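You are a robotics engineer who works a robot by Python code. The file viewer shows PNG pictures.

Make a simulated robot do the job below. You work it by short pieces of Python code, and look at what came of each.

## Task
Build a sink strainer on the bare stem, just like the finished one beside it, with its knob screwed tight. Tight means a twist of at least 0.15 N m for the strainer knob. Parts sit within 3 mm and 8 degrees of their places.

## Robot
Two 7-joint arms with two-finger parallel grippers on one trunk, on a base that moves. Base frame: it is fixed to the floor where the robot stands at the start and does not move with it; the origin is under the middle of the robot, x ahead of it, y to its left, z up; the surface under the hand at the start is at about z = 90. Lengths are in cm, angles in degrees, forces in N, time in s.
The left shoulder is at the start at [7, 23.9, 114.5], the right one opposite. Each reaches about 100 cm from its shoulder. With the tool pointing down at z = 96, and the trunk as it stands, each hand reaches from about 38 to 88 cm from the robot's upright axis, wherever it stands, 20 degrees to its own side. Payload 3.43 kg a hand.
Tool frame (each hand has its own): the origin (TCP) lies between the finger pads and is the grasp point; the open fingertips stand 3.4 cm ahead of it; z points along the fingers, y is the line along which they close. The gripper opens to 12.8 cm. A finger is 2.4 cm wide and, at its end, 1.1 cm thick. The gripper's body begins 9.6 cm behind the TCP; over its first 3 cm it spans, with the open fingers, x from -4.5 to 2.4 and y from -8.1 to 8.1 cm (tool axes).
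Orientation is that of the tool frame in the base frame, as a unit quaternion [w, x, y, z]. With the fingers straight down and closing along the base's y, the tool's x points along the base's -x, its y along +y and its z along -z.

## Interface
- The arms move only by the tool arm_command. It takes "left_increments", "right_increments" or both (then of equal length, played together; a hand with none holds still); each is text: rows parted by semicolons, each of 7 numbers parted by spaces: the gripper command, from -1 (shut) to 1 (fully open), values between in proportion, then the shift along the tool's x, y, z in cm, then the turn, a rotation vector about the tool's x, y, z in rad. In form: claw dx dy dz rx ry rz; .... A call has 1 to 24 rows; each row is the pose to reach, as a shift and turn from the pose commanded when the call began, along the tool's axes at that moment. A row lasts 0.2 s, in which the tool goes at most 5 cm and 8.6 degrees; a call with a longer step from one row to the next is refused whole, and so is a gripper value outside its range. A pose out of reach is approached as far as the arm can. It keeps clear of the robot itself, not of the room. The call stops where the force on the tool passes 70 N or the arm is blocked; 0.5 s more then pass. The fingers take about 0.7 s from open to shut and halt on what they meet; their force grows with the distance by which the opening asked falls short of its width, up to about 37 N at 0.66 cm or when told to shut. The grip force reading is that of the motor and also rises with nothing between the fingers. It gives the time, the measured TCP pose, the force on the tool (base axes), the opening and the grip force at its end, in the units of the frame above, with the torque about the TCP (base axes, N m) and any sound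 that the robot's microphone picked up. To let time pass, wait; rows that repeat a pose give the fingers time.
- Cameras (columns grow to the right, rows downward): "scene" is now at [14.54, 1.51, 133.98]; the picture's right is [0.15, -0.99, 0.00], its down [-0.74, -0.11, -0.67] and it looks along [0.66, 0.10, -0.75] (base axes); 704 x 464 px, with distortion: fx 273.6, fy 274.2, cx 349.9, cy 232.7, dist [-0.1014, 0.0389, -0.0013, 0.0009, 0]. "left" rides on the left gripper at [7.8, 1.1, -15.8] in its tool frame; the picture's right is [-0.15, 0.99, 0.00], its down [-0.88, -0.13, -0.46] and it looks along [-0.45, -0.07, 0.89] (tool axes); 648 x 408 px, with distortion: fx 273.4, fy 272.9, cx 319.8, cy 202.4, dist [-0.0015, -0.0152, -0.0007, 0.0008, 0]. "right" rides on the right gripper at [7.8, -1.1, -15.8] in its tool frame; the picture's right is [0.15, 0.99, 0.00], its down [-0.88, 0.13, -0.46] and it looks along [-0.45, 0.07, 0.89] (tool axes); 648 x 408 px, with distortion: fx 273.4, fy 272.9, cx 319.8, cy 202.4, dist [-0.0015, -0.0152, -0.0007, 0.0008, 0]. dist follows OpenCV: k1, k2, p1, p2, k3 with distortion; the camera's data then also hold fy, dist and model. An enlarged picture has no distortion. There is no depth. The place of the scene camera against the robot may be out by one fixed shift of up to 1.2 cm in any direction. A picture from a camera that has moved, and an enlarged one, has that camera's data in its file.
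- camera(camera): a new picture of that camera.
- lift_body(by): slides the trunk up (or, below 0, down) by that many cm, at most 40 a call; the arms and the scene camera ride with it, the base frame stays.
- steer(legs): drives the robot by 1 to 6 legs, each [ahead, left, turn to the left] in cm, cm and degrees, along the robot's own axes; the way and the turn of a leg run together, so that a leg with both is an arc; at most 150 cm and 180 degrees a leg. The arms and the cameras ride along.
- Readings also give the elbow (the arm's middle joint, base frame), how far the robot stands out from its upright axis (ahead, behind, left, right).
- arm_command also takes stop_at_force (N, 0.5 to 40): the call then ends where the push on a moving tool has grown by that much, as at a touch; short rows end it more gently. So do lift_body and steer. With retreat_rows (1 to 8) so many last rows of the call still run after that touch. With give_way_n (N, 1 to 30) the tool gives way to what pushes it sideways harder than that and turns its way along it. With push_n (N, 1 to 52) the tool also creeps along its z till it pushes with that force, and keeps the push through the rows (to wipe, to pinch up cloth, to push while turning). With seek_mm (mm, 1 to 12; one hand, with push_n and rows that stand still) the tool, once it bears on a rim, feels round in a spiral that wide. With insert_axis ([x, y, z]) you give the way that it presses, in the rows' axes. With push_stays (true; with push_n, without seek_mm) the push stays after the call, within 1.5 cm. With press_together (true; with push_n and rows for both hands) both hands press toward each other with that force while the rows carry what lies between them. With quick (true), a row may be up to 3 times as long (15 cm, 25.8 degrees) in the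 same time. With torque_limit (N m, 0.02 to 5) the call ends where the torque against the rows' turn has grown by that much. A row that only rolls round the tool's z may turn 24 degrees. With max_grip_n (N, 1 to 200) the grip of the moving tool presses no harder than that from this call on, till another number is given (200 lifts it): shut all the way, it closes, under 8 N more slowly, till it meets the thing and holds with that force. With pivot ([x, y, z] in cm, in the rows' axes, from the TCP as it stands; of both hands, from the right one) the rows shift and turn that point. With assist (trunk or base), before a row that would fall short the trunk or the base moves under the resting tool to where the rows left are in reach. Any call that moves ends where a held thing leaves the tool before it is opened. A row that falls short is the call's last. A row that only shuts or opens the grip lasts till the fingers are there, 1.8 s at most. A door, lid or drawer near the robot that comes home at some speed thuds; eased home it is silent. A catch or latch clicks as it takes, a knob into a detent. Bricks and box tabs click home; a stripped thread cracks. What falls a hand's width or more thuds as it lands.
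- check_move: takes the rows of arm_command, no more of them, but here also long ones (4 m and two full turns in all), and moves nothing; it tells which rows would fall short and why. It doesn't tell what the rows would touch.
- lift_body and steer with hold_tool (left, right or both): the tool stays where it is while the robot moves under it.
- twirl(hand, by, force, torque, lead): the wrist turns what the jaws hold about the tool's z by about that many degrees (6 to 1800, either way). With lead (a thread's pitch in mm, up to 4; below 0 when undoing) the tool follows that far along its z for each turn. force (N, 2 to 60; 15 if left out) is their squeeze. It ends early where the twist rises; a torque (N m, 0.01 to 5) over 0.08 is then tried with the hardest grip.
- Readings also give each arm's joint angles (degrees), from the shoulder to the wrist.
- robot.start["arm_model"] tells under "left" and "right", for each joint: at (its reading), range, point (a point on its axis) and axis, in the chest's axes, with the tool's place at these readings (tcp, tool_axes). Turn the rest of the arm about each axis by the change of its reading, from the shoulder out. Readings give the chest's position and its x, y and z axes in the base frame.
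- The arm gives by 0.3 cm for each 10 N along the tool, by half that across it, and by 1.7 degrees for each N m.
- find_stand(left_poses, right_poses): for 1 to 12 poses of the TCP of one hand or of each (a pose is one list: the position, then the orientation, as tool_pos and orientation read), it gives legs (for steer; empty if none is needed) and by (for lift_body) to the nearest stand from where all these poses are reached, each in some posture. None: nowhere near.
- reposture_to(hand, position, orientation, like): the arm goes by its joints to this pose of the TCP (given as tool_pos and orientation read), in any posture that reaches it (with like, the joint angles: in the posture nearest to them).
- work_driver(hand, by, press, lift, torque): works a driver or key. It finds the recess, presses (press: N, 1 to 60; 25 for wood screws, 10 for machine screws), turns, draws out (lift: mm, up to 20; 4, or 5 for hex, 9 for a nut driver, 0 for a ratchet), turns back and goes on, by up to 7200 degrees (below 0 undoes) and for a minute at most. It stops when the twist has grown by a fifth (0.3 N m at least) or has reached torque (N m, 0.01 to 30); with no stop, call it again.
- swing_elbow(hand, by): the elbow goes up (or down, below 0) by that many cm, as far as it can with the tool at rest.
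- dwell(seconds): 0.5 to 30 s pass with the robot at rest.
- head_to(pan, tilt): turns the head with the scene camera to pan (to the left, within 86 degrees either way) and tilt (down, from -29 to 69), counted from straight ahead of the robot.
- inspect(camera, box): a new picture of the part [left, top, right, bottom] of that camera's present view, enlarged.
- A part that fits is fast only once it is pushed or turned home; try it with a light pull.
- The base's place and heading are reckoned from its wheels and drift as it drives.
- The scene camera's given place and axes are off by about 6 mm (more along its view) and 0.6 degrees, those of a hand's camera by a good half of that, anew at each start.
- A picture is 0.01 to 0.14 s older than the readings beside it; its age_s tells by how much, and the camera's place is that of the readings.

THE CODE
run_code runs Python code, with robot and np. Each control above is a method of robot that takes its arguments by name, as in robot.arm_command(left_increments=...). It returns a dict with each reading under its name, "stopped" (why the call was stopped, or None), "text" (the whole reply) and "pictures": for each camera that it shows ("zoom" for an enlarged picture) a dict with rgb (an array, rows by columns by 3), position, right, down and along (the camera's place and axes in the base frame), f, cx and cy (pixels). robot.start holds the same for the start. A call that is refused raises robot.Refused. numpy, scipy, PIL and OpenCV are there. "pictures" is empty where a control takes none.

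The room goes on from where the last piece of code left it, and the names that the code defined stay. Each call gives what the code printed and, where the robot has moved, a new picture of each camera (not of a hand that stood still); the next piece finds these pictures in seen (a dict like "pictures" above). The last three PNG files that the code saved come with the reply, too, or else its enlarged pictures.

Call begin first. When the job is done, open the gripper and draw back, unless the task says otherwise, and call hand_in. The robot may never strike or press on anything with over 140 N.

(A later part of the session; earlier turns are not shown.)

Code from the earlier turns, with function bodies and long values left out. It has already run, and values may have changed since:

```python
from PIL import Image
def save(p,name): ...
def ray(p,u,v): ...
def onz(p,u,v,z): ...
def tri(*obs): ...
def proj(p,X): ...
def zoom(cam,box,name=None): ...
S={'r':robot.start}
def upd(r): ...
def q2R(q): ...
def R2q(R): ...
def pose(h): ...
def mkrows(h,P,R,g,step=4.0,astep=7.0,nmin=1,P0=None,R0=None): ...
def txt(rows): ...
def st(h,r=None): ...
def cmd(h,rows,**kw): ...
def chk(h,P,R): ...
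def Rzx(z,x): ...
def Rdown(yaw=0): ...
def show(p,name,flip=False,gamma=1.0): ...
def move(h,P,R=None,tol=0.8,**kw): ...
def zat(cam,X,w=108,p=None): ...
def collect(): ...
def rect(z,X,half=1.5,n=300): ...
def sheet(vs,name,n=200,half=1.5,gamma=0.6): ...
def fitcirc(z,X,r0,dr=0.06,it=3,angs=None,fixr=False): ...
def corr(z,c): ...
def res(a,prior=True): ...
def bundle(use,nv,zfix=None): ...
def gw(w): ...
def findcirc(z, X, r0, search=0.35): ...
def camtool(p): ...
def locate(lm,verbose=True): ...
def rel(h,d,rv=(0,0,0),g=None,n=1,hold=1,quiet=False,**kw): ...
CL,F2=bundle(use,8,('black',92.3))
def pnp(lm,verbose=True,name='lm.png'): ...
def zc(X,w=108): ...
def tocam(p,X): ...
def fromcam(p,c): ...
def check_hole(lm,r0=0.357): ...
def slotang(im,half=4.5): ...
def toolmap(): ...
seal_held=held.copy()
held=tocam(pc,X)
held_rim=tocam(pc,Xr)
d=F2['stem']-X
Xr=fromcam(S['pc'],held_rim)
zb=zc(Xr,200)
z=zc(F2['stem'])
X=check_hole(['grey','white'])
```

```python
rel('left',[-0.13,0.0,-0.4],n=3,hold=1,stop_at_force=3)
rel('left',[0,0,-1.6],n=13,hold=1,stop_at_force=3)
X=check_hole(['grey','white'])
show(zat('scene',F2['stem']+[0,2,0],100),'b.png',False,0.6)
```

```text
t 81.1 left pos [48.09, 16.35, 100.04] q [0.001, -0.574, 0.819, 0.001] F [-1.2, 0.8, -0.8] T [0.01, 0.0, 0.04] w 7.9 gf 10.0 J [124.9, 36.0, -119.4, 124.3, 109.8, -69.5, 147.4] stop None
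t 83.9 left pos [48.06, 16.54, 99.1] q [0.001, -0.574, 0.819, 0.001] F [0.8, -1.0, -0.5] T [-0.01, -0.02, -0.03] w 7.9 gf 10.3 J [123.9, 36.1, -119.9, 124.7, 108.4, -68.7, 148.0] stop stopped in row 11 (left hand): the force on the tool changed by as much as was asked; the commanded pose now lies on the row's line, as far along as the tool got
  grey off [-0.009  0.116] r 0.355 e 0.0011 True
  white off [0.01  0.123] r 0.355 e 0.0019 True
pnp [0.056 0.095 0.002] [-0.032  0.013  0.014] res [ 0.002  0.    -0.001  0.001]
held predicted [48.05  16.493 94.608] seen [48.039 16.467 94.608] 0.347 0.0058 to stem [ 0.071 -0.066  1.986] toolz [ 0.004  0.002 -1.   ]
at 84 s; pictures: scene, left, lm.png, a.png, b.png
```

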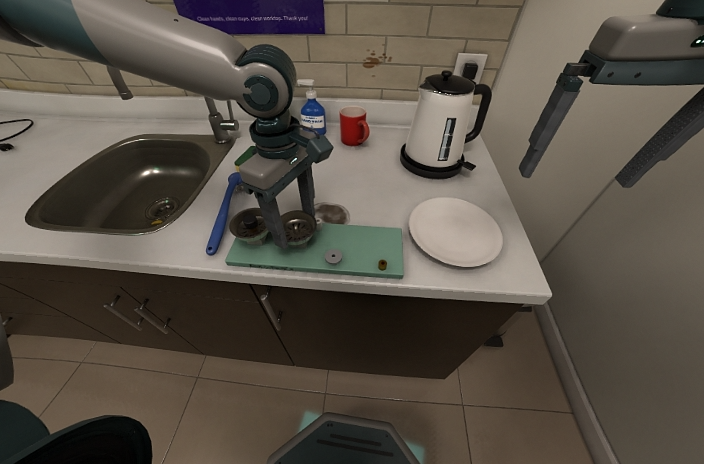

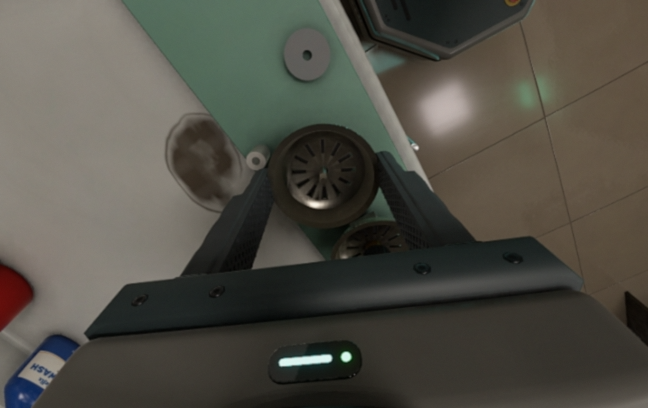

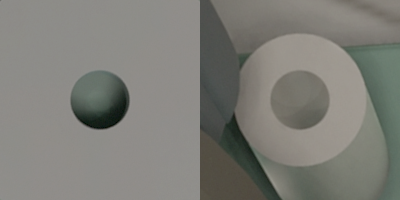

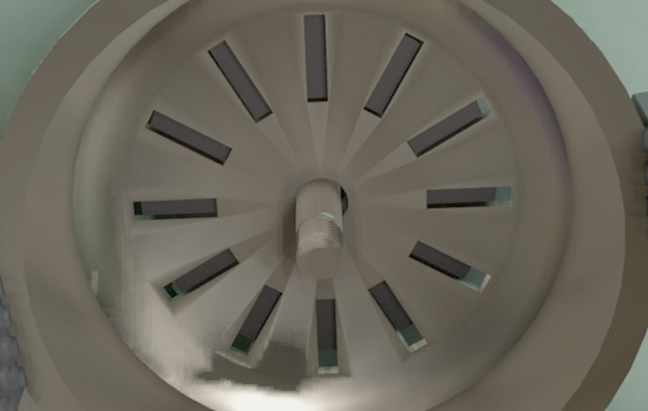

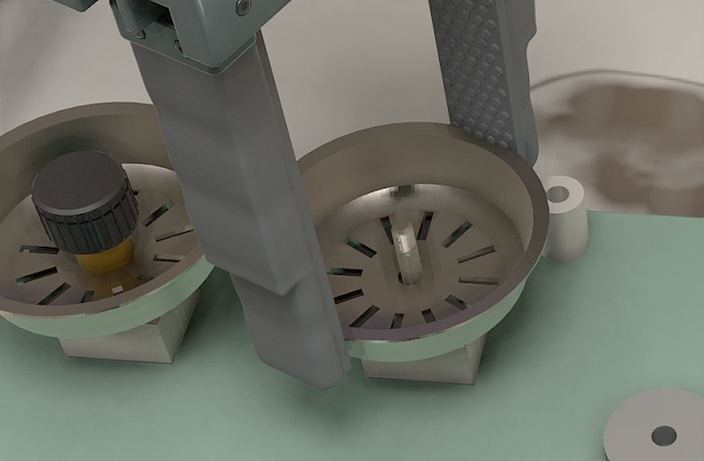

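```python
rel('left',[0.04,-0.05,3.6],n=14,hold=1,stop_at_force=4)
assert not S['r']['stopped']
pc=pnp(['grey','white']); Xh=fromcam(pc,held); print(Xh)
d=np.array([50.4,0.4,93.0])-Xh
rel('left',[d[0],d[1],0],n=8,hold=0)
rel('left',[0,0,d[2]],n=6,hold=1)
X=check_hole(['grey','brass'])
```

```text
t 87.2 left pos [48.03, 16.33, 102.62] q [0.001, -0.574, 0.819, 0.001] F [-0.2, 0.0, -1.0] T [0.01, 0.01, 0.01] w 7.9 gf 10.3 J [126.7, 36.4, -117.3, 123.2, 112.8, -72.1, 146.0] stop None
  grey off [-0.018  0.04 ] r 0.355 e 0.0015 True
  white off [-0.013  0.048] r 0.355 e 0.0018 True
pnp [ 0.031  0.029 -0.007] [-0.01   0.016 -0.008] res [-0.    -0.001  0.001  0.001]
[48.046 16.358 98.221]
t 89.3 left pos [50.58, 0.3, 102.51] q [-0.001, -0.574, 0.819, -0.001] F [0.8, -0.4, -0.3] T [-0.04, 0.02, 0.0] w 7.9 gf 10.3 J [122.5, 14.9, -112.2, 109.0, 117.2, -69.3, 152.9] stop None
t 91.2 left pos [50.68, 0.36, 97.44] q [-0.001, -0.573, 0.819, -0.001] F [0.1, -0.5, -0.3] T [0.0, 0.01, 0.05] w 7.9 gf 9.9 J [119.0, 13.6, -115.8, 110.7, 112.0, -64.5, 155.5] stop None
  grey off [-0.304  0.191] r 0.375 e 0.0145 False
  brass off [0.111 0.056] r 0.355 e 0.0019 True
pnp [-0.063  0.082  0.036] [-0.028 -0.023 -0.   ] res [-0.001  0.001]
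held predicted [50.591  0.403 93.064] seen [50.571  0.369 93.064] 0.335 0.0034 to stem [-2.461 16.033  3.53 ] toolz [ 0.003 -0.003 -1.   ]
at 91 s; pictures: scene, left, lm.png, a.png
```

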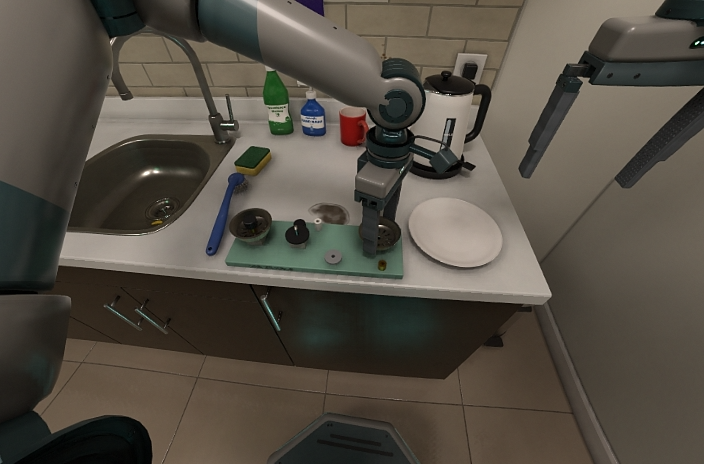

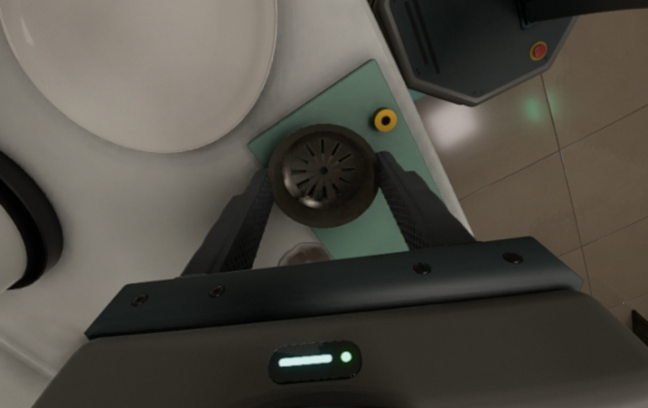

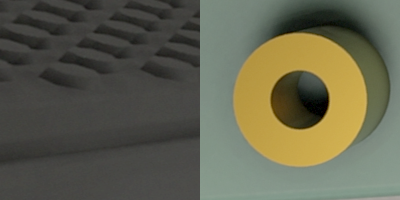

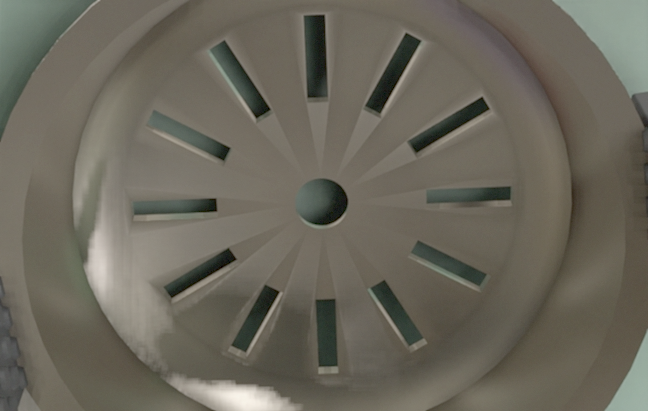

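```python
rel('left',[-0.15,0,-1.7],n=12,hold=1,stop_at_force=3)
pc=pnp(['brass']); Xh=fromcam(pc,held); print(Xh)
F2['basket']=np.array([Xh[0],Xh[1],91.583])
rel('left',[0,0,0],g=gw(9.2),hold=2)
rel('left',[0,0,6],n=6)
move('left',[52.1,17.3,101.5],Rdown(13),g=gw(3.2),hold=2)
pc=pnp(['grey','white','stem','brass']); Xc=fromcam(pc,seal_held); print(Xc)
z=zc(F2['knob'],150); show(z,'a.png',False,0.5); print(findcirc(z,F2['knob'],1.13,0.2))
```

```text
t 94.3 left pos [50.51, 0.16, 96.04] q [-0.001, -0.574, 0.819, -0.001] F [-0.4, -0.6, 0.4] T [0.02, -0.02, 0.03] w 7.9 gf 10.2 J [117.9, 13.2, -116.5, 111.1, 110.6, -63.5, 156.6] stop stopped in row 13 (left hand): the force on the tool changed by as much as was asked; the commanded pose now lies on the row's line, as far along as the tool got
  brass off [0.    0.153] r 0.354 e 0.0017 True
pnp [0.054 0.12  0.013] [-0.031  0.015  0.012] res [0.001 0.001]
[50.41   0.344 91.676]
t 95.2 left pos [50.5, 0.14, 96.06] q [-0.002, -0.573, 0.819, -0.001] F [0.4, 0.4, 0.6] T [-0.01, 0.03, 0.01] w 9.2 gf 0.0 J [117.9, 13.2, -116.5, 111.1, 110.7, -63.6, 156.5] stop None
t 96.9 left pos [50.52, 0.01, 102.27] q [-0.001, -0.574, 0.819, -0.001] F [-0.3, -0.2, 0.5] T [-0.03, -0.03, 0.04] w 9.2 gf 0.0 J [121.8, 14.7, -112.1, 108.9, 116.5, -69.2, 153.3] stop None
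t 99.7 left pos [51.99, 17.65, 101.14] q [0.001, -0.114, 0.994, 0.0] F [-0.4, 0.8, -0.4] T [-0.02, -0.04, -0.01] w 4.99 gf 0.0 J [117.6, 39.0, -110.1, 117.4, 107.8, -78.8, 85.9] stop None
  grey off [-0.067 -0.135] r 0.356 e 0.0019 True
  white off [-0.088  0.07 ] r 0.354 e 0.0018 True
  stem off [ 0.059 -0.089] r 0.196 e 0.0022 True
  brass off [ 0.038 -0.072] r 0.354 e 0.0020 True
pnp [ 0.012 -0.035  0.053] [ 0.042 -0.023  0.239] res [ 0.032 -0.011 -0.009 -0.003 -0.003  0.01  -0.003  0.004]
[52.132 17.785 98.335]
(array([52.029, 17.319, 93.126]), np.float64(1.180196288067966), np.float64(0.011087069034124042))
at 101 s; pictures: scene, left, lm.png, a.png
```

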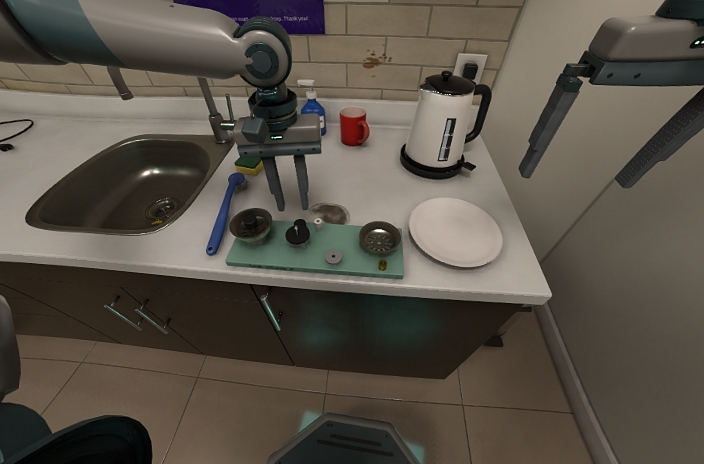

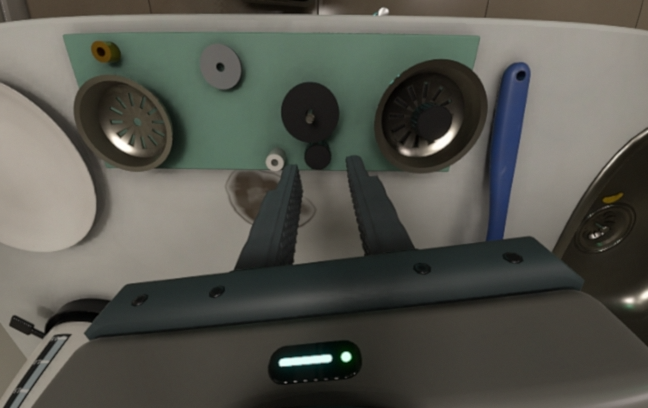

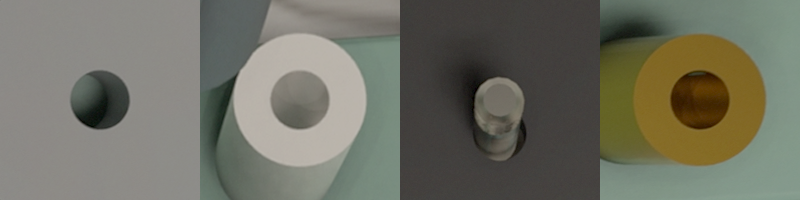

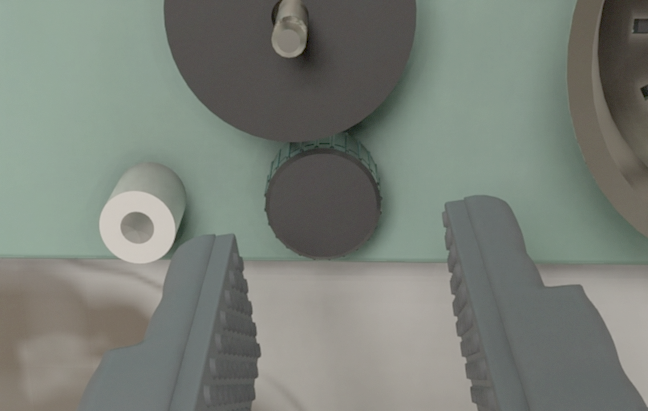

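```python
rel('left',[0,0,0],hold=2)
pc=pnp(['grey','white','stem','brass']); Xc=fromcam(pc,seal_held); print(Xc)
z=zc(F2['knob']); print(fitcirc(z,F2['knob'],1.13,dr=0.04)); print(fitcirc(z,F2['knob'],1.25,dr=0.04))
Image.fromarray(((rect(z,F2['knob'],1.6,500)/255.)**0.5*255).astype(np.uint8)).save('b.png')
d=F2['knob']-Xc
rel('left',[d[0],d[1],-3.5],n=8,hold=2,stop_at_force=3)
pc=pnp(['grey','stem','brass']); Xc=fromcam(pc,seal_held); print(Xc)
show(zc(F2['knob'],150),'a.png',False,0.5)
show(zat('scene',[51,15.5,94],80),'c.png',False,0.6)
```

```text
t 101.4 left pos [52.01, 17.78, 101.45] q [-0.002, -0.113, 0.994, 0.0] F [0.5, -0.5, -0.3] T [-0.02, 0.01, 0.0] w 3.2 gf 0.1 J [117.5, 39.0, -110.0, 117.1, 108.2, -79.1, 85.5] stop None
  grey off [ 0.027 -0.055] r 0.354 e 0.0018 True
  white off [ 0.039 -0.037] r 0.354 e 0.0018 True
  stem off [ 0.06  -0.079] r 0.195 e 0.0020 True
  brass off [ 0.038 -0.073] r 0.355 e 0.0019 True
pnp [-0.06   0.063  0.003] [0.058 0.009 0.008] res [ 0.004 -0.01   0.018 -0.003 -0.027  0.014 -0.003  0.002]
[52.132 17.78  98.372]
(array([52.101, 17.284, 93.126]), np.float64(1.1436847142600424), np.float64(0.0033078576922182324))
(array([52.072, 17.282, 93.126]), np.float64(1.2375333333834277), np.float64(0.0050975454354824645))
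t 103.6 left pos [52.11, 17.23, 97.78] q [-0.002, -0.113, 0.994, 0.0] F [-0.4, 0.0, -0.3] T [0.02, 0.02, 0.01] w 3.2 gf 0.0 J [114.7, 38.0, -112.0, 118.0, 104.5, -75.8, 87.4] stop None
  grey off [ 0.059 -0.112] r 0.355 e 0.0011 True
  stem off [ 0.097 -0.133] r 0.195 e 0.0021 True
  brass off [ 0.057 -0.133] r 0.355 e 0.0018 True
pnp [-0.128  0.078  0.02 ] [ 0.015 -0.032  0.09 ] res [ 0.011 -0.012 -0.009  0.009 -0.002  0.002]
[52.203 17.162 94.816]
at 104 s; pictures: scene, left, lm.png, a.png, c.png
```

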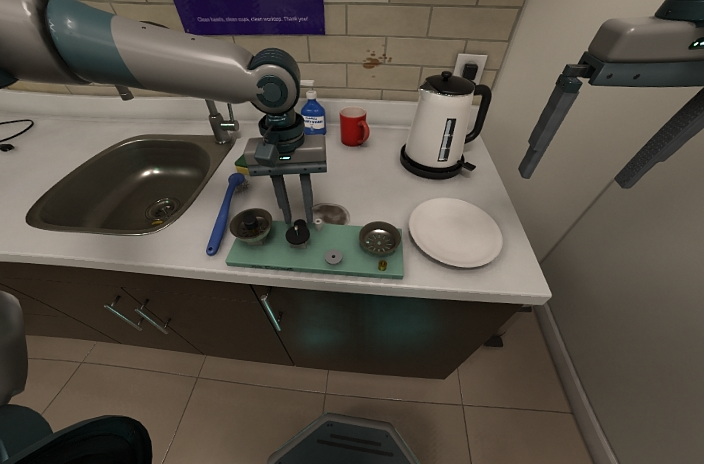

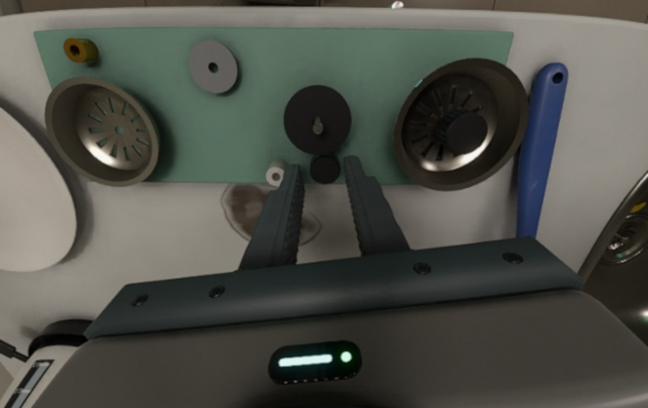

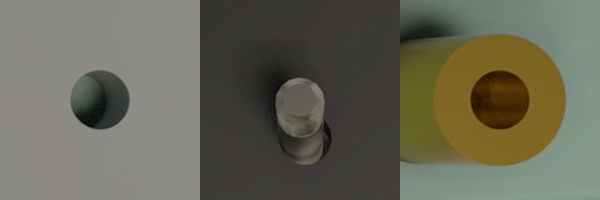

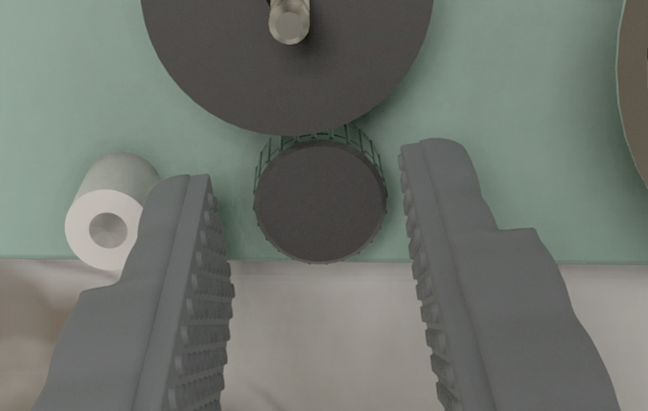

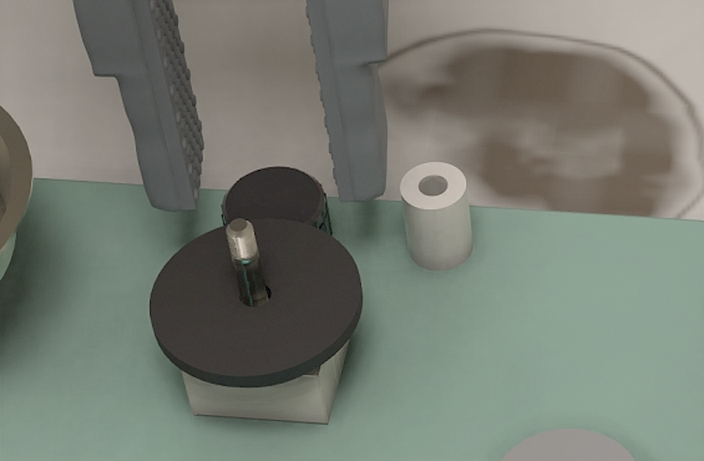

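```python
rel('left',[-0.08,0.13,-2.15],n=12,hold=1,stop_at_force=2.5)
assert not S['r']['stopped']
pc=pnp(['grey','stem','brass']); Xc=fromcam(pc,seal_held); print(Xc)
z=zc(F2['knob']); Xk,r,e=findcirc(z,F2['knob'],1.135,0.3); print(Xk,r,e)
show(z,'a.png',False,0.5)
if np.linalg.norm((Xk-Xc)[:2])<0.4:
    rel('left',[0,0,0],g=-1,hold=4,max_grip_n=12)
    pc=pnp(['grey','stem','brass']); z=zc(F2['knob']); Xk,r,e=findcirc(z,F2['knob'],1.135,0.3); print(Xk,r,e)
    held=tocam(pc,Xk); show(z,'b.png',False,0.5)
```

```text
t 106.4 left pos [51.93, 17.06, 95.6] q [-0.002, -0.113, 0.994, 0.0] F [0.9, -0.7, -0.8] T [0.02, -0.03, -0.02] w 3.2 gf 0.2 J [112.7, 38.1, -112.9, 118.7, 102.0, -74.4, 88.4] stop None
  grey off [ 0.017 -0.032] r 0.355 e 0.0016 True
  stem off [ 0.057 -0.058] r 0.196 e 0.0021 True
  brass off [ 0.012 -0.046] r 0.355 e 0.0018 True
pnp [-0.054  0.047  0.01 ] [ 0.023 -0.019  0.111] res [ 0.012 -0.011 -0.009  0.009 -0.002  0.002]
[52.043 17.255 92.719]
[52.097 17.264 93.126] 1.1418387582870673 0.00228125942119628
t 108.2 left pos [51.91, 17.06, 95.62] q [-0.002, -0.113, 0.994, 0.0] F [-0.1, -0.5, -0.1] T [0.02, 0.01, 0.02] w 2.45 gf 11.2 J [112.7, 38.0, -112.8, 118.8, 102.0, -74.5, 88.5] stop None
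  grey off [ 0.011 -0.027] r 0.355 e 0.0015 True
  stem off [ 0.049 -0.055] r 0.197 e 0.0022 True
  brass off [ 0.006 -0.038] r 0.355 e 0.0018 True
pnp [-0.051  0.04   0.012] [ 0.023 -0.018  0.112] res [ 0.012 -0.011 -0.009  0.009 -0.002  0.002]
[52.111 17.283 93.126] 1.142760430659883 0.0019333486191128735
at 108 s; pictures: scene, left, a.png, lm.png, b.png
```

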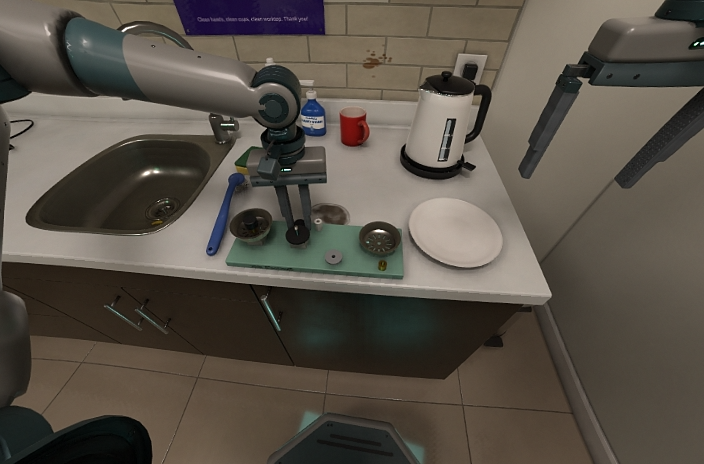

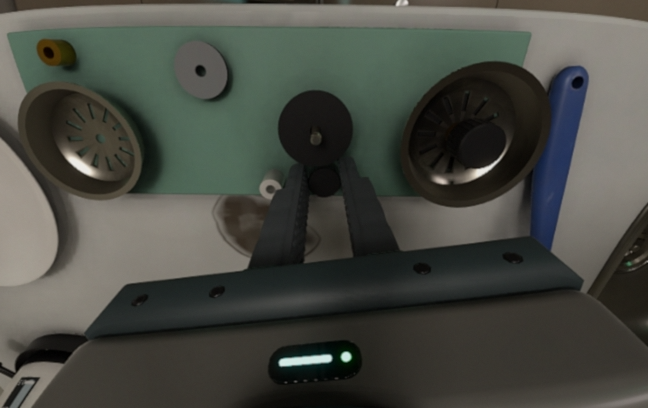

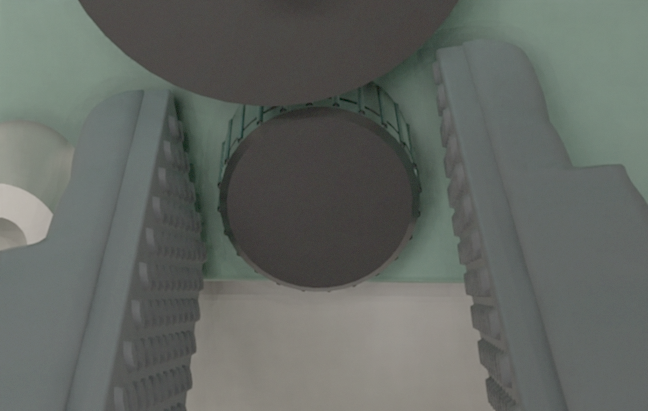

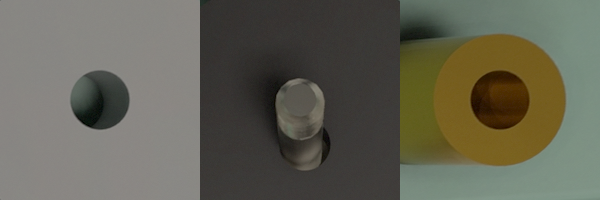

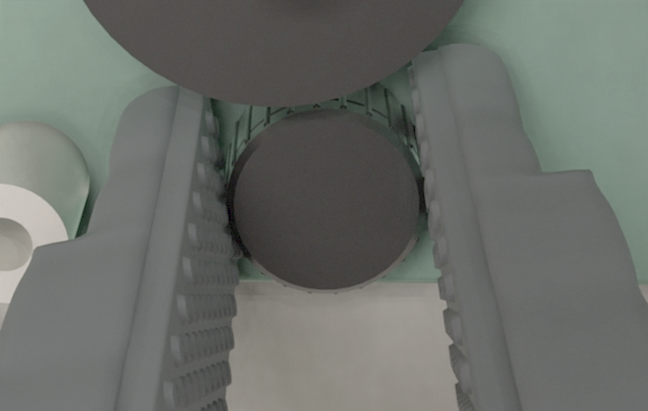

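```python
rel('left',[0.3,0.07,1.2],n=5,hold=0,stop_at_force=3); assert not S['r']['stopped']
rel('left',[0,0,3.3],n=4,hold=0)
d=np.array([50.3,8.6,0])-Xk-[0.3,0.07,0]
rel('left',[d[0],d[1],0],n=5,hold=0)
rel('left',[0,0,-3.5],n=5,hold=0)
rel('left',[0,0,-1.3],n=10,hold=1,stop_at_force=3)
pc=pnp(['grey','stem','brass']); Xh=fromcam(pc,held); print(Xh)
show(zc(Xh,130),'a.png',False,0.5)
```

```text
t 109.9 left pos [52.16, 17.22, 96.93] q [-0.002, -0.113, 0.994, 0.0] F [0.1, -0.1, 0.9] T [0.02, 0.0, -0.05] w 2.45 gf 11.4 J [113.6, 38.2, -112.1, 118.0, 103.4, -75.6, 87.5] stop None
t 111.1 left pos [52.15, 17.39, 100.03] q [-0.002, -0.113, 0.994, 0.0] F [-0.3, 0.8, -0.1] T [0.03, -0.03, 0.01] w 2.45 gf 10.6 J [116.6, 38.6, -110.9, 117.4, 107.0, -77.8, 86.2] stop None
t 112.6 left pos [50.0, 8.38, 100.37] q [-0.001, -0.113, 0.994, -0.001] F [-1.5, 0.2, 0.6] T [-0.03, 0.01, -0.01] w 2.45 gf 11.4 J [116.4, 27.4, -108.3, 117.0, 108.8, -74.9, 96.3] stop None
t 114.0 left pos [50.07, 8.48, 96.62] q [-0.001, -0.112, 0.994, -0.002] F [0.1, 0.2, -0.3] T [0.03, 0.0, -0.04] w 2.45 gf 10.7 J [113.6, 26.9, -111.0, 118.0, 104.6, -71.8, 97.9] stop None
t 116.5 left pos [50.13, 8.44, 95.7] q [-0.001, -0.112, 0.994, -0.002] F [-0.2, -0.1, 0.8] T [-0.01, -0.02, 0.0] w 2.45 gf 10.8 J [112.6, 26.7, -111.4, 118.3, 103.4, -71.2, 98.6] stop stopped in row 10 (left hand): the force on the tool changed by as much as was asked; the commanded pose now lies on the row's line, as far along as the tool got
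  grey off [ 0.033 -0.048] r 0.353 e 0.0012 True
  stem off [ 0.09  -0.012] r 0.196 e 0.0021 True
  brass off [ 0.03  -0.116] r 0.353 e 0.0017 True
pnp [-0.061  0.079 -0.081] [ 0.034 -0.043  0.074] res [ 0.012 -0.01  -0.006  0.008 -0.004  0.002]
[50.28   8.589 93.104]
at 116 s; pictures: scene, left, lm.png, a.png
```

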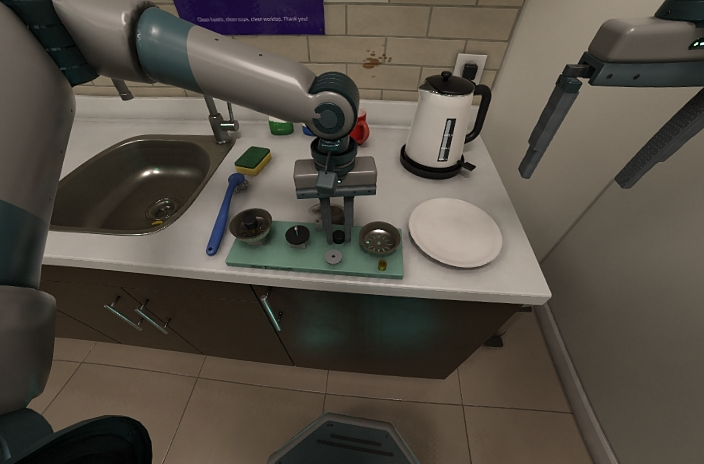

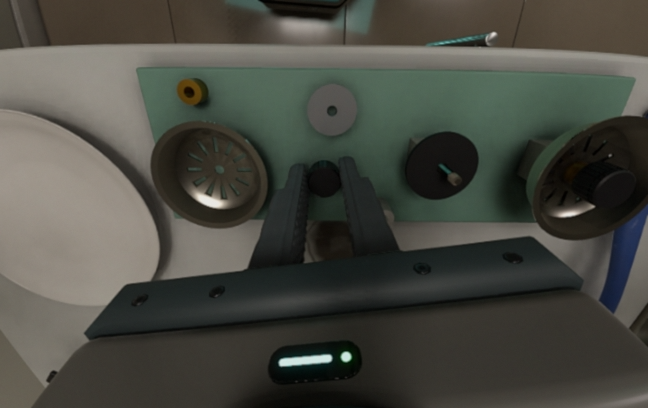

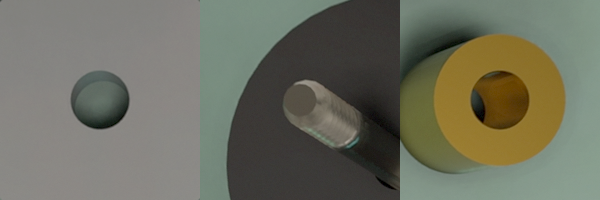

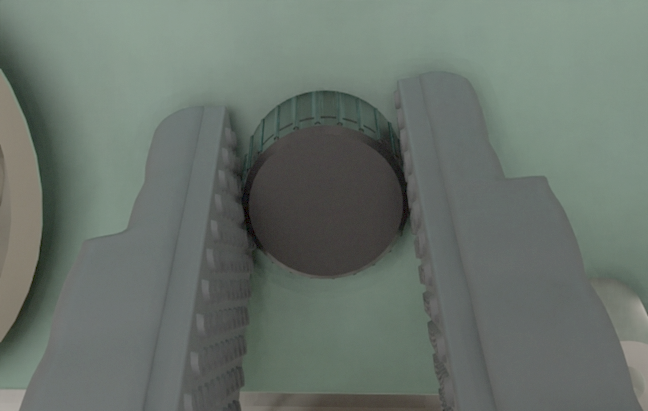

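```python
knob_held=held.copy()
F2['knob']=np.array([50.28,8.59,93.126])
rel('left',[0,0,0],g=gw(3.3),hold=2)
rel('left',[0,0,5.5],n=5)
move('left',[50.45,0.2,100.8],Rdown(70),g=gw(9.3),hold=3)
pc=pnp(['brass','grey']); Xc=fromcam(pc,seal_held); print(Xc)
zb=zc(F2['basket']+[0,0,1.5],170); show(zb,'b.png',False,0.5)
X,r,e=findcirc(zb,[*F2['basket'][:2],93.7],4.13,0.6); print(X,r,e)
print(slotang(rect(zb,[X[0],X[1],91.6],4.5,450)))
```

```text
t 117.2 left pos [50.12, 8.46, 95.73] q [-0.002, -0.112, 0.994, -0.001] F [-0.1, 0.0, -0.1] T [0.0, 0.01, 0.01] w 3.36 gf 0.0 J [112.6, 26.7, -111.4, 118.3, 103.4, -71.3, 98.5] stop None
t 118.7 left pos [50.13, 8.41, 101.19] q [-0.002, -0.113, 0.994, -0.001] F [0.3, -0.2, -0.3] T [0.0, 0.03, 0.0] w 3.36 gf 0.0 J [116.6, 27.4, -107.6, 116.7, 109.4, -75.6, 96.2] stop None
t 121.6 left pos [50.35, 0.25, 100.84] q [0.002, -0.573, 0.819, 0.001] F [-1.5, -0.4, 0.2] T [0.0, -0.02, 0.0] w 9.35 gf 0.1 J [121.0, 14.4, -112.9, 110.0, 114.8, -68.1, 154.6] stop None
  brass off [0.057 0.065] r 0.353 e 0.0019 True
  grey off [-0.005  0.208] r 0.356 e 0.0107 False
pnp [-0.018  0.067  0.023] [-0.027 -0.009  0.003] res [-0.     0.001]
[50.411  0.552 97.923]
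[50.445  0.341 93.7  ] 4.137452811412328 0.0024888725899823165
(np.float64(4.405221874759431), np.float64(0.32614236092076576))
at 122 s; pictures: scene, left, lm.png, b.png
```

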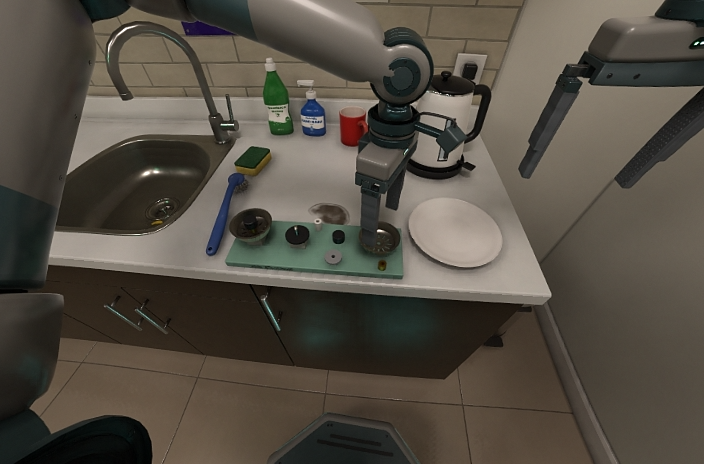

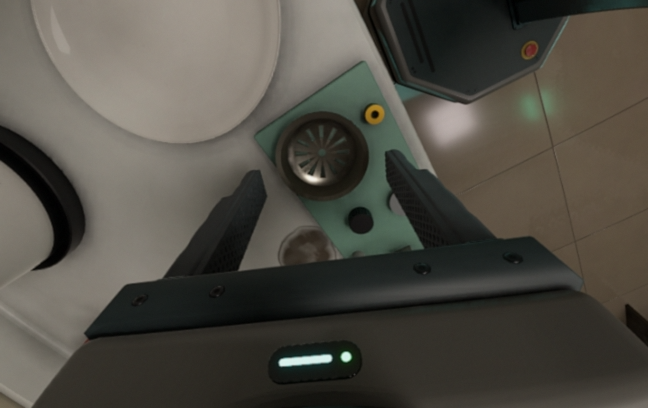

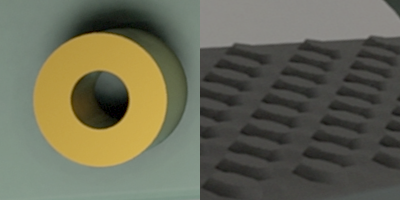

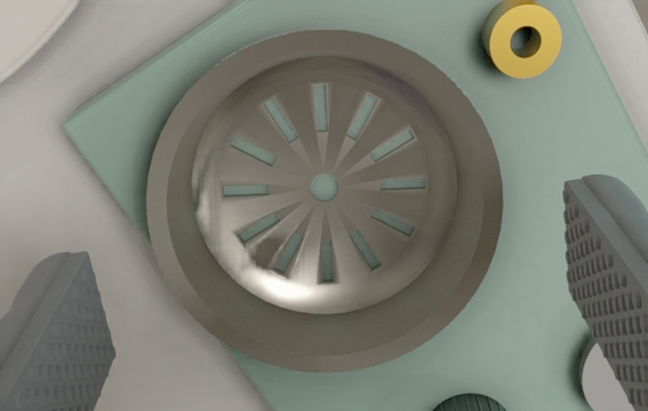

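```python
d=X-Xc
rel('left',[d[0],d[1],-3.1],n=10,hold=1,stop_at_force=3); assert not S['r']['stopped']
pc=pnp(['brass']); Xc=fromcam(pc,seal_held); print(Xc)
zb=zc(F2['basket']+[0,0,1.5],190); show(zb,'b.png',False,0.5)
X,r,e=findcirc(zb,X,4.13,0.6); print(X,r,e)
assert e<0.01 and np.linalg.norm((X-Xc)[:2])<0.35
d=X-Xc
rel('left',[d[0]*.6,d[1]*.6,93.1-Xc[2]],n=8,hold=1,stop_at_force=3); assert not S['r']['stopped']
rel('left',[0,0,0],g=-1,hold=4,max_grip_n=12)
pc=pnp(['brass']); Xc=fromcam(pc,seal_held); print(Xc)
zb=zc(F2['basket']+[0,0,1.5],200); show(zb,'b.png',False,0.5)
Xr,r,e=findcirc(zb,X,4.13,0.6); print(Xr,r,e)
z=zc(F2['basket']); X,r,e=findcirc(z,[Xr[0],Xr[1],91.6],0.357,0.15); print(X,r,e)
held=tocam(pc,X); held_rim=tocam(pc,Xr)
```

```text
t 124.3 left pos [50.56, 0.07, 97.56] q [0.002, -0.573, 0.819, 0.001] F [-0.3, -0.4, 0.2] T [-0.01, 0.01, 0.0] w 9.35 gf 0.0 J [118.9, 13.2, -115.3, 110.6, 112.0, -65.1, 156.1] stop None
  brass off [0.097 0.122] r 0.353 e 0.0017 True
pnp [-0.03   0.13   0.035] [-0.038 -0.013  0.005] res [-0.     0.001]
[50.476  0.331 94.734]
[50.422  0.336 93.7  ] 4.124380811269173 0.003063148678200607
t 126.3 left pos [50.46, 0.27, 95.96] q [0.002, -0.573, 0.819, 0.001] F [-0.2, 0.1, 0.2] T [0.0, 0.01, 0.01] w 9.35 gf 0.1 J [117.6, 13.0, -116.4, 111.1, 110.1, -63.8, 157.1] stop None
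t 128.5 left pos [50.42, 0.22, 96.0] q [0.002, -0.574, 0.819, 0.001] F [0.4, 0.1, 0.0] T [-0.01, 0.01, -0.01] w 7.91 gf 11.1 J [117.6, 12.9, -116.3, 111.2, 110.1, -63.9, 157.2] stop None
  brass off [0.019 0.261] r 0.353 e 0.0017 True
pnp [0.076 0.22  0.015] [-0.041  0.02   0.015] res [0.001 0.002]
[50.408  0.422 93.081]
[50.391  0.342 93.7  ] 4.127852679528305 0.004321631431186468
[50.391  0.357 91.6  ] 0.3558835970986013 0.002160198153642129
at 129 s; pictures: scene, left, lm.png, b.png
```

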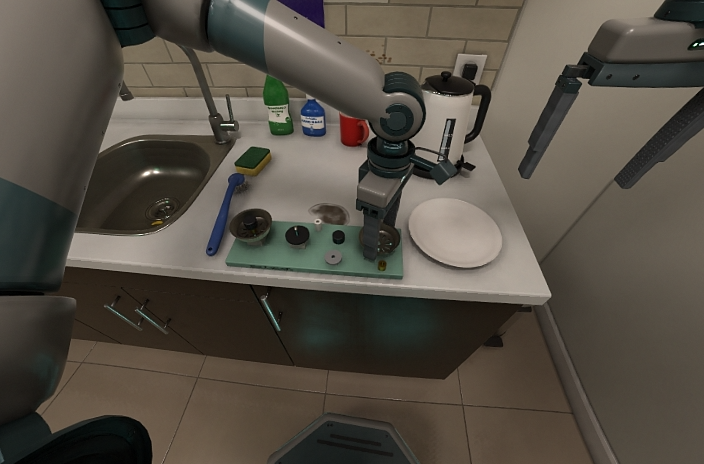

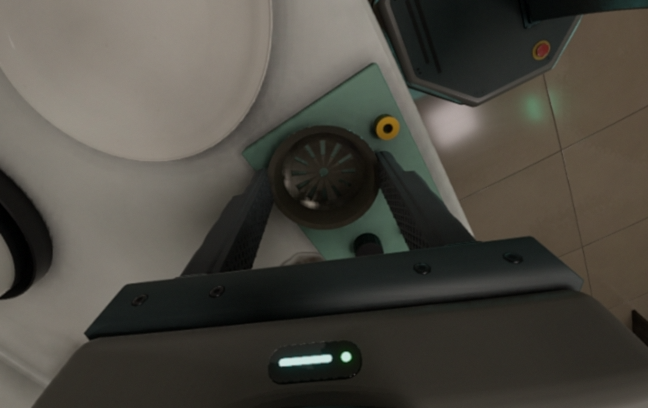

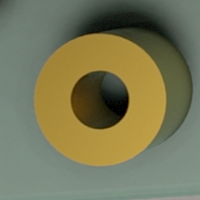

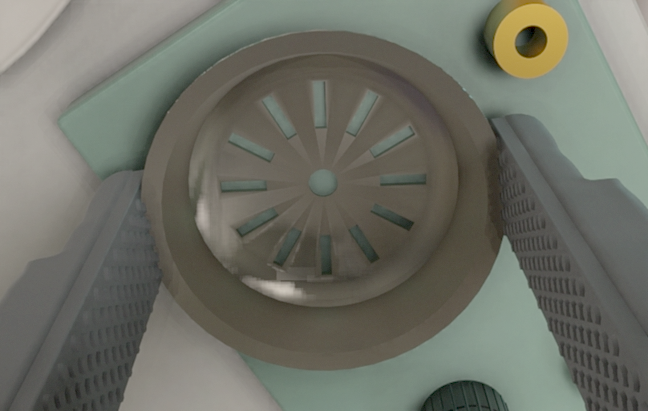

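```python
rel('left',[0,0,6.3],n=7)
d=F2['stem']-X
rel('left',[d[0],d[1],0],n=9,hold=2)
X=check_hole(['grey','white'])
tgt=F2['stem']+[-0.03,0,0]
d=tgt-fromcam(S['pc'],held)
rel('left',[d[0],d[1],d[2]+0.4],n=4,hold=2)
X=check_hole(['grey','white'])
z=zc(F2['stem']);Image.fromarray(((rect(z,F2['stem'],0.8,400)/255.)**0.5*255).astype(np.uint8)).save('b.png')
```

```text
t 130.5 left pos [50.3, 0.18, 102.37] q [0.002, -0.574, 0.819, 0.001] F [0.6, 0.1, -0.6] T [-0.03, 0.02, 0.01] w 7.91 gf 11.0 J [121.8, 14.6, -111.7, 109.3, 116.2, -69.7, 154.0] stop None
t 132.9 left pos [48.28, 16.16, 102.1] q [0.002, -0.573, 0.819, 0.0] F [0.3, -0.7, 0.4] T [0.02, 0.01, -0.02] w 7.91 gf 10.6 J [125.7, 36.3, -117.1, 123.6, 111.7, -71.8, 146.9] stop None
  grey off [-0.012  0.019] r 0.355 e 0.0016 True
  white off [0.014 0.047] r 0.354 e 0.0020 True
pnp [ 0.023  0.049 -0.072] [-0.008  0.016 -0.028] res [-0.001 -0.003  0.001  0.004]
held predicted [48.123 16.32  97.713] seen [48.117 16.303 97.713] 0.341 0.0041 to stem [-0.007  0.098 -1.119] toolz [ 0.005  0.004 -1.   ]
t 134.1 left pos [48.18, 16.37, 101.56] q [0.002, -0.574, 0.819, 0.001] F [-0.4, -0.2, 0.1] T [0.0, -0.02, 0.02] w 7.91 gf 10.1 J [125.8, 36.2, -118.3, 123.9, 111.2, -70.8, 146.9] stop None
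  grey off [-0.017  0.104] r 0.355 e 0.0010 True
  white off [0.004 0.108] r 0.355 e 0.0018 True
pnp [ 0.054  0.082 -0.006] [-0.031  0.01   0.026] res [ 0.003  0.    -0.002  0.001]
held predicted [48.086 16.459 97.111] seen [48.075 16.437 97.111] 0.342 0.0025 to stem [ 0.035 -0.035 -0.517] toolz [ 0.004  0.007 -1.   ]
at 134 s; pictures: scene, left, lm.png, a.png, b.png
```

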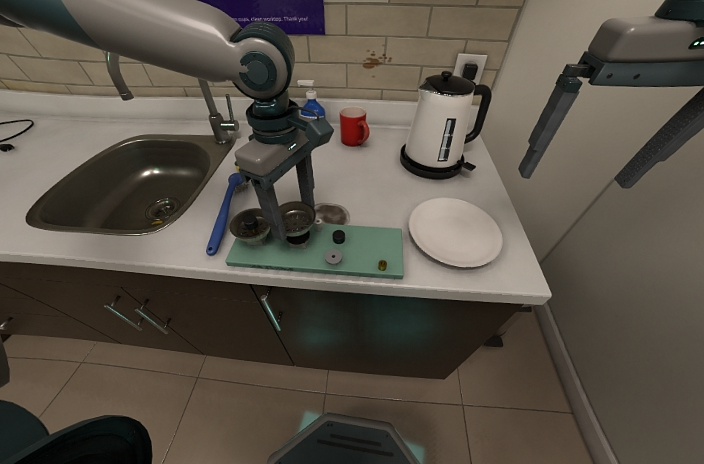

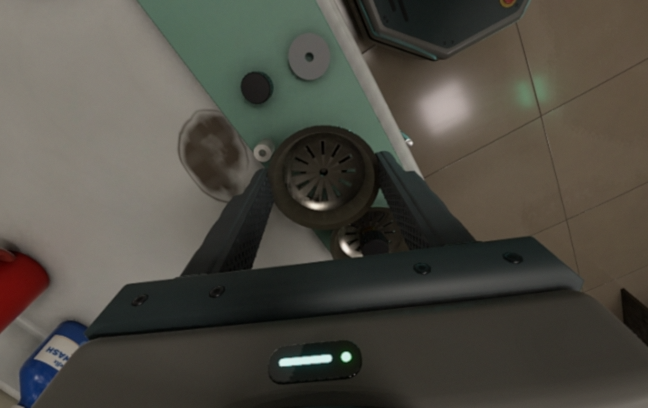

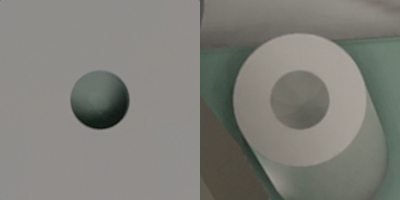

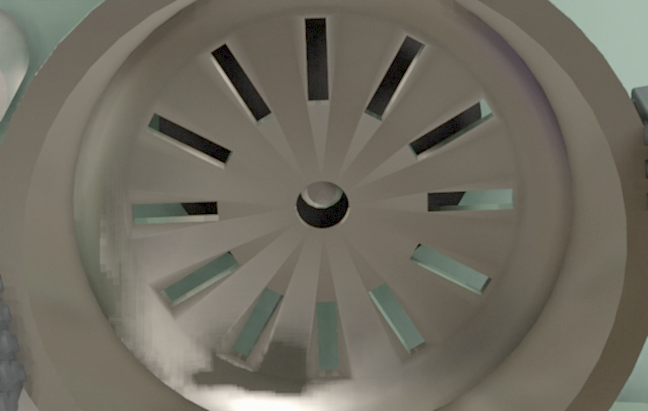

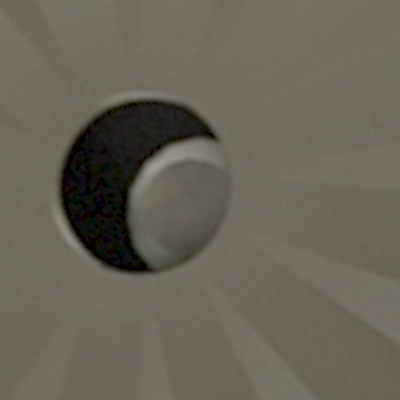

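```python
rel('left',[-0.02,-0.04,-1.1],n=9,hold=1,stop_at_force=3); assert not S['r']['stopped']
pc=pnp(['grey','white']); Xh=fromcam(pc,held); print(Xh)
d=(tgt-Xh)*0.6
rel('left',[d[0],d[1],-1.9],n=15,hold=1,stop_at_force=3)
X=check_hole(['grey','white'])
show(zat('scene',F2['stem']+[0,2,0],100),'b.png',False,0.6)
```

```text
t 136.4 left pos [48.06, 16.18, 100.51] q [0.002, -0.574, 0.819, 0.0] F [0.0, -0.1, 0.1] T [0.03, -0.02, -0.03] w 7.91 gf 10.6 J [124.8, 36.0, -118.7, 124.3, 109.9, -70.0, 147.8] stop None
  grey off [-0.042  0.052] r 0.356 e 0.0017 True
  white off [-0.045  0.053] r 0.356 e 0.0017 True
pnp [0.053 0.018 0.014] [-0.008  0.023 -0.003] res [-0.    -0.     0.001  0.   ]
[48.051 16.351 96.041]
t 139.9 left pos [48.21, 16.31, 98.98] q [0.002, -0.574, 0.819, 0.001] F [0.3, -0.6, -0.7] T [-0.02, -0.02, -0.02] w 7.91 gf 10.7 J [123.3, 36.0, -119.4, 124.7, 107.8, -69.0, 148.5] stop stopped in row 15 (left hand): the force on the tool changed by as much as was asked; the commanded pose now lies on the row's line, as far along as the tool got
  grey off [0.025 0.06 ] r 0.355 e 0.0015 True
  white off [0.045 0.063] r 0.355 e 0.0020 True
pnp [ 0.005  0.067 -0.008] [-0.025 -0.008  0.02 ] res [ 0.002  0.    -0.002  0.   ]
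held predicted [48.143 16.48  94.539] seen [48.112 16.447 94.539] 0.315 0.0074 to stem [-0.002 -0.045  2.055] toolz [ 0.005  0.006 -1.   ]
at 140 s; pictures: scene, left, lm.png, a.png, b.png
```

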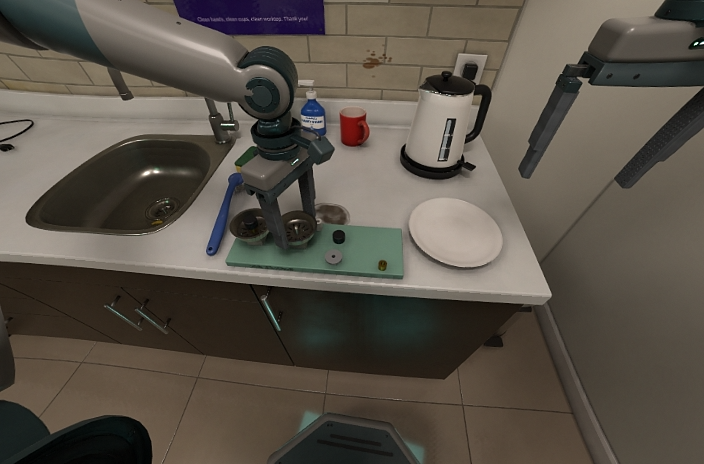

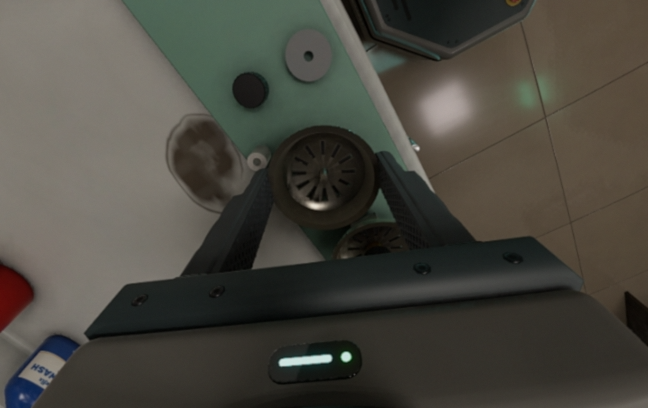

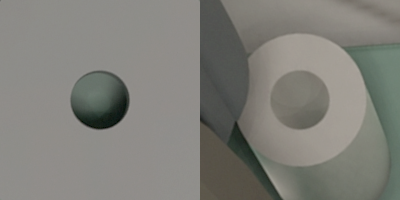

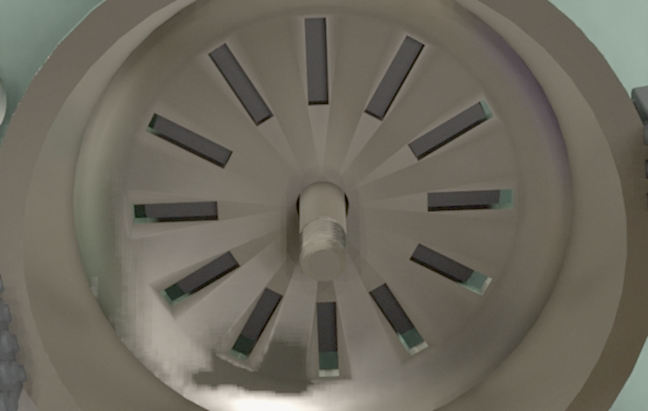

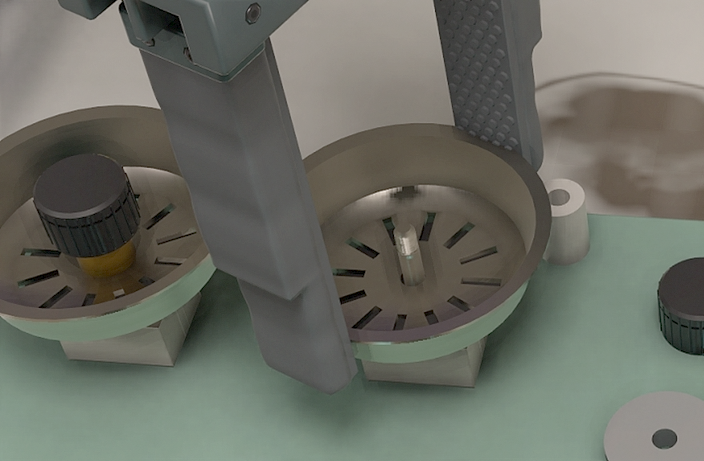

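```python
rel('left',[0,0,0],g=gw(9.1),hold=2)
rel('left',[0,0,4.5],n=5)
pc=pnp(['grey','white','stem'])
z=zc(F2['stem']); print('stem',findcirc(z,F2['stem'],0.195,0.15))
zb=zc([48.1,16.4,96.5],190); show(zb,'a.png',False,0.5); print(findcirc(zb,[48.1,16.4,96.55],4.13,0.3))
move('left',[44.75,-0.8,103],Rdown(45),g=gw(2.6),hold=0)
move('left',[44.75,-0.8,98.5],Rdown(45),g=gw(2.6),step=1,hold=3)
pc=pnp(['brass','grey']); Xc=fromcam(pc,seal_held); print(Xc)
show(zc(F2['brass']),'b.png',False,0.5)
```

```text
t 140.8 left pos [48.21, 16.36, 99.01] q [0.002, -0.574, 0.819, 0.001] F [0.4, 1.3, 0.5] T [-0.01, 0.0, 0.01] w 9.1 gf 0.2 J [123.3, 36.0, -119.4, 124.7, 107.9, -69.0, 148.4] stop None
t 142.3 left pos [48.04, 16.29, 103.59] q [0.002, -0.574, 0.819, 0.001] F [0.0, 0.1, 0.0] T [0.0, 0.01, -0.02] w 9.1 gf 0.1 J [126.9, 36.7, -116.3, 123.0, 113.5, -73.2, 146.0] stop None
  grey off [-0.05   0.046] r 0.356 e 0.0011 True
  white off [-0.059  0.045] r 0.356 e 0.0020 True
  stem off [-0.025  0.274] r 0.203 e 0.0103 False
pnp [0.055 0.004 0.024] [-0.004  0.028 -0.002] res [-0.001  0.     0.001 -0.   ]
stem (array([48.138, 16.297, 96.594]), np.float64(0.22295246689479578), np.float64(0.010503147020445372))
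(array([48.162, 16.507, 96.55 ]), np.float64(4.147126799061081), np.float64(0.004000723493143621))
t 143.9 left pos [44.63, -0.97, 102.96] q [0.0, -0.381, 0.924, -0.001] F [-0.3, 0.0, 0.2] T [-0.01, 0.03, 0.0] w 6.72 gf 0.1 J [122.3, 14.2, -107.0, 117.5, 115.1, -69.4, 138.8] stop None
t 146.3 left pos [44.85, -0.61, 98.4] q [0.002, -0.384, 0.923, -0.001] F [0.4, 0.7, 0.2] T [-0.01, 0.05, 0.04] w 3.11 gf 0.1 J [118.6, 13.5, -110.3, 118.9, 109.5, -66.2, 141.5] stop None
  brass off [0.102 0.119] r 0.355 e 0.0020 True
  grey off [0.101 0.137] r 0.353 e 0.0021 True
pnp [0.03  0.126 0.025] [-0.036  0.01  -0.003] res [ 0.     0.002 -0.    -0.001]
[45.01  -0.494 95.46 ]
at 146 s; pictures: scene, left, a.png, lm.png, b.png
```

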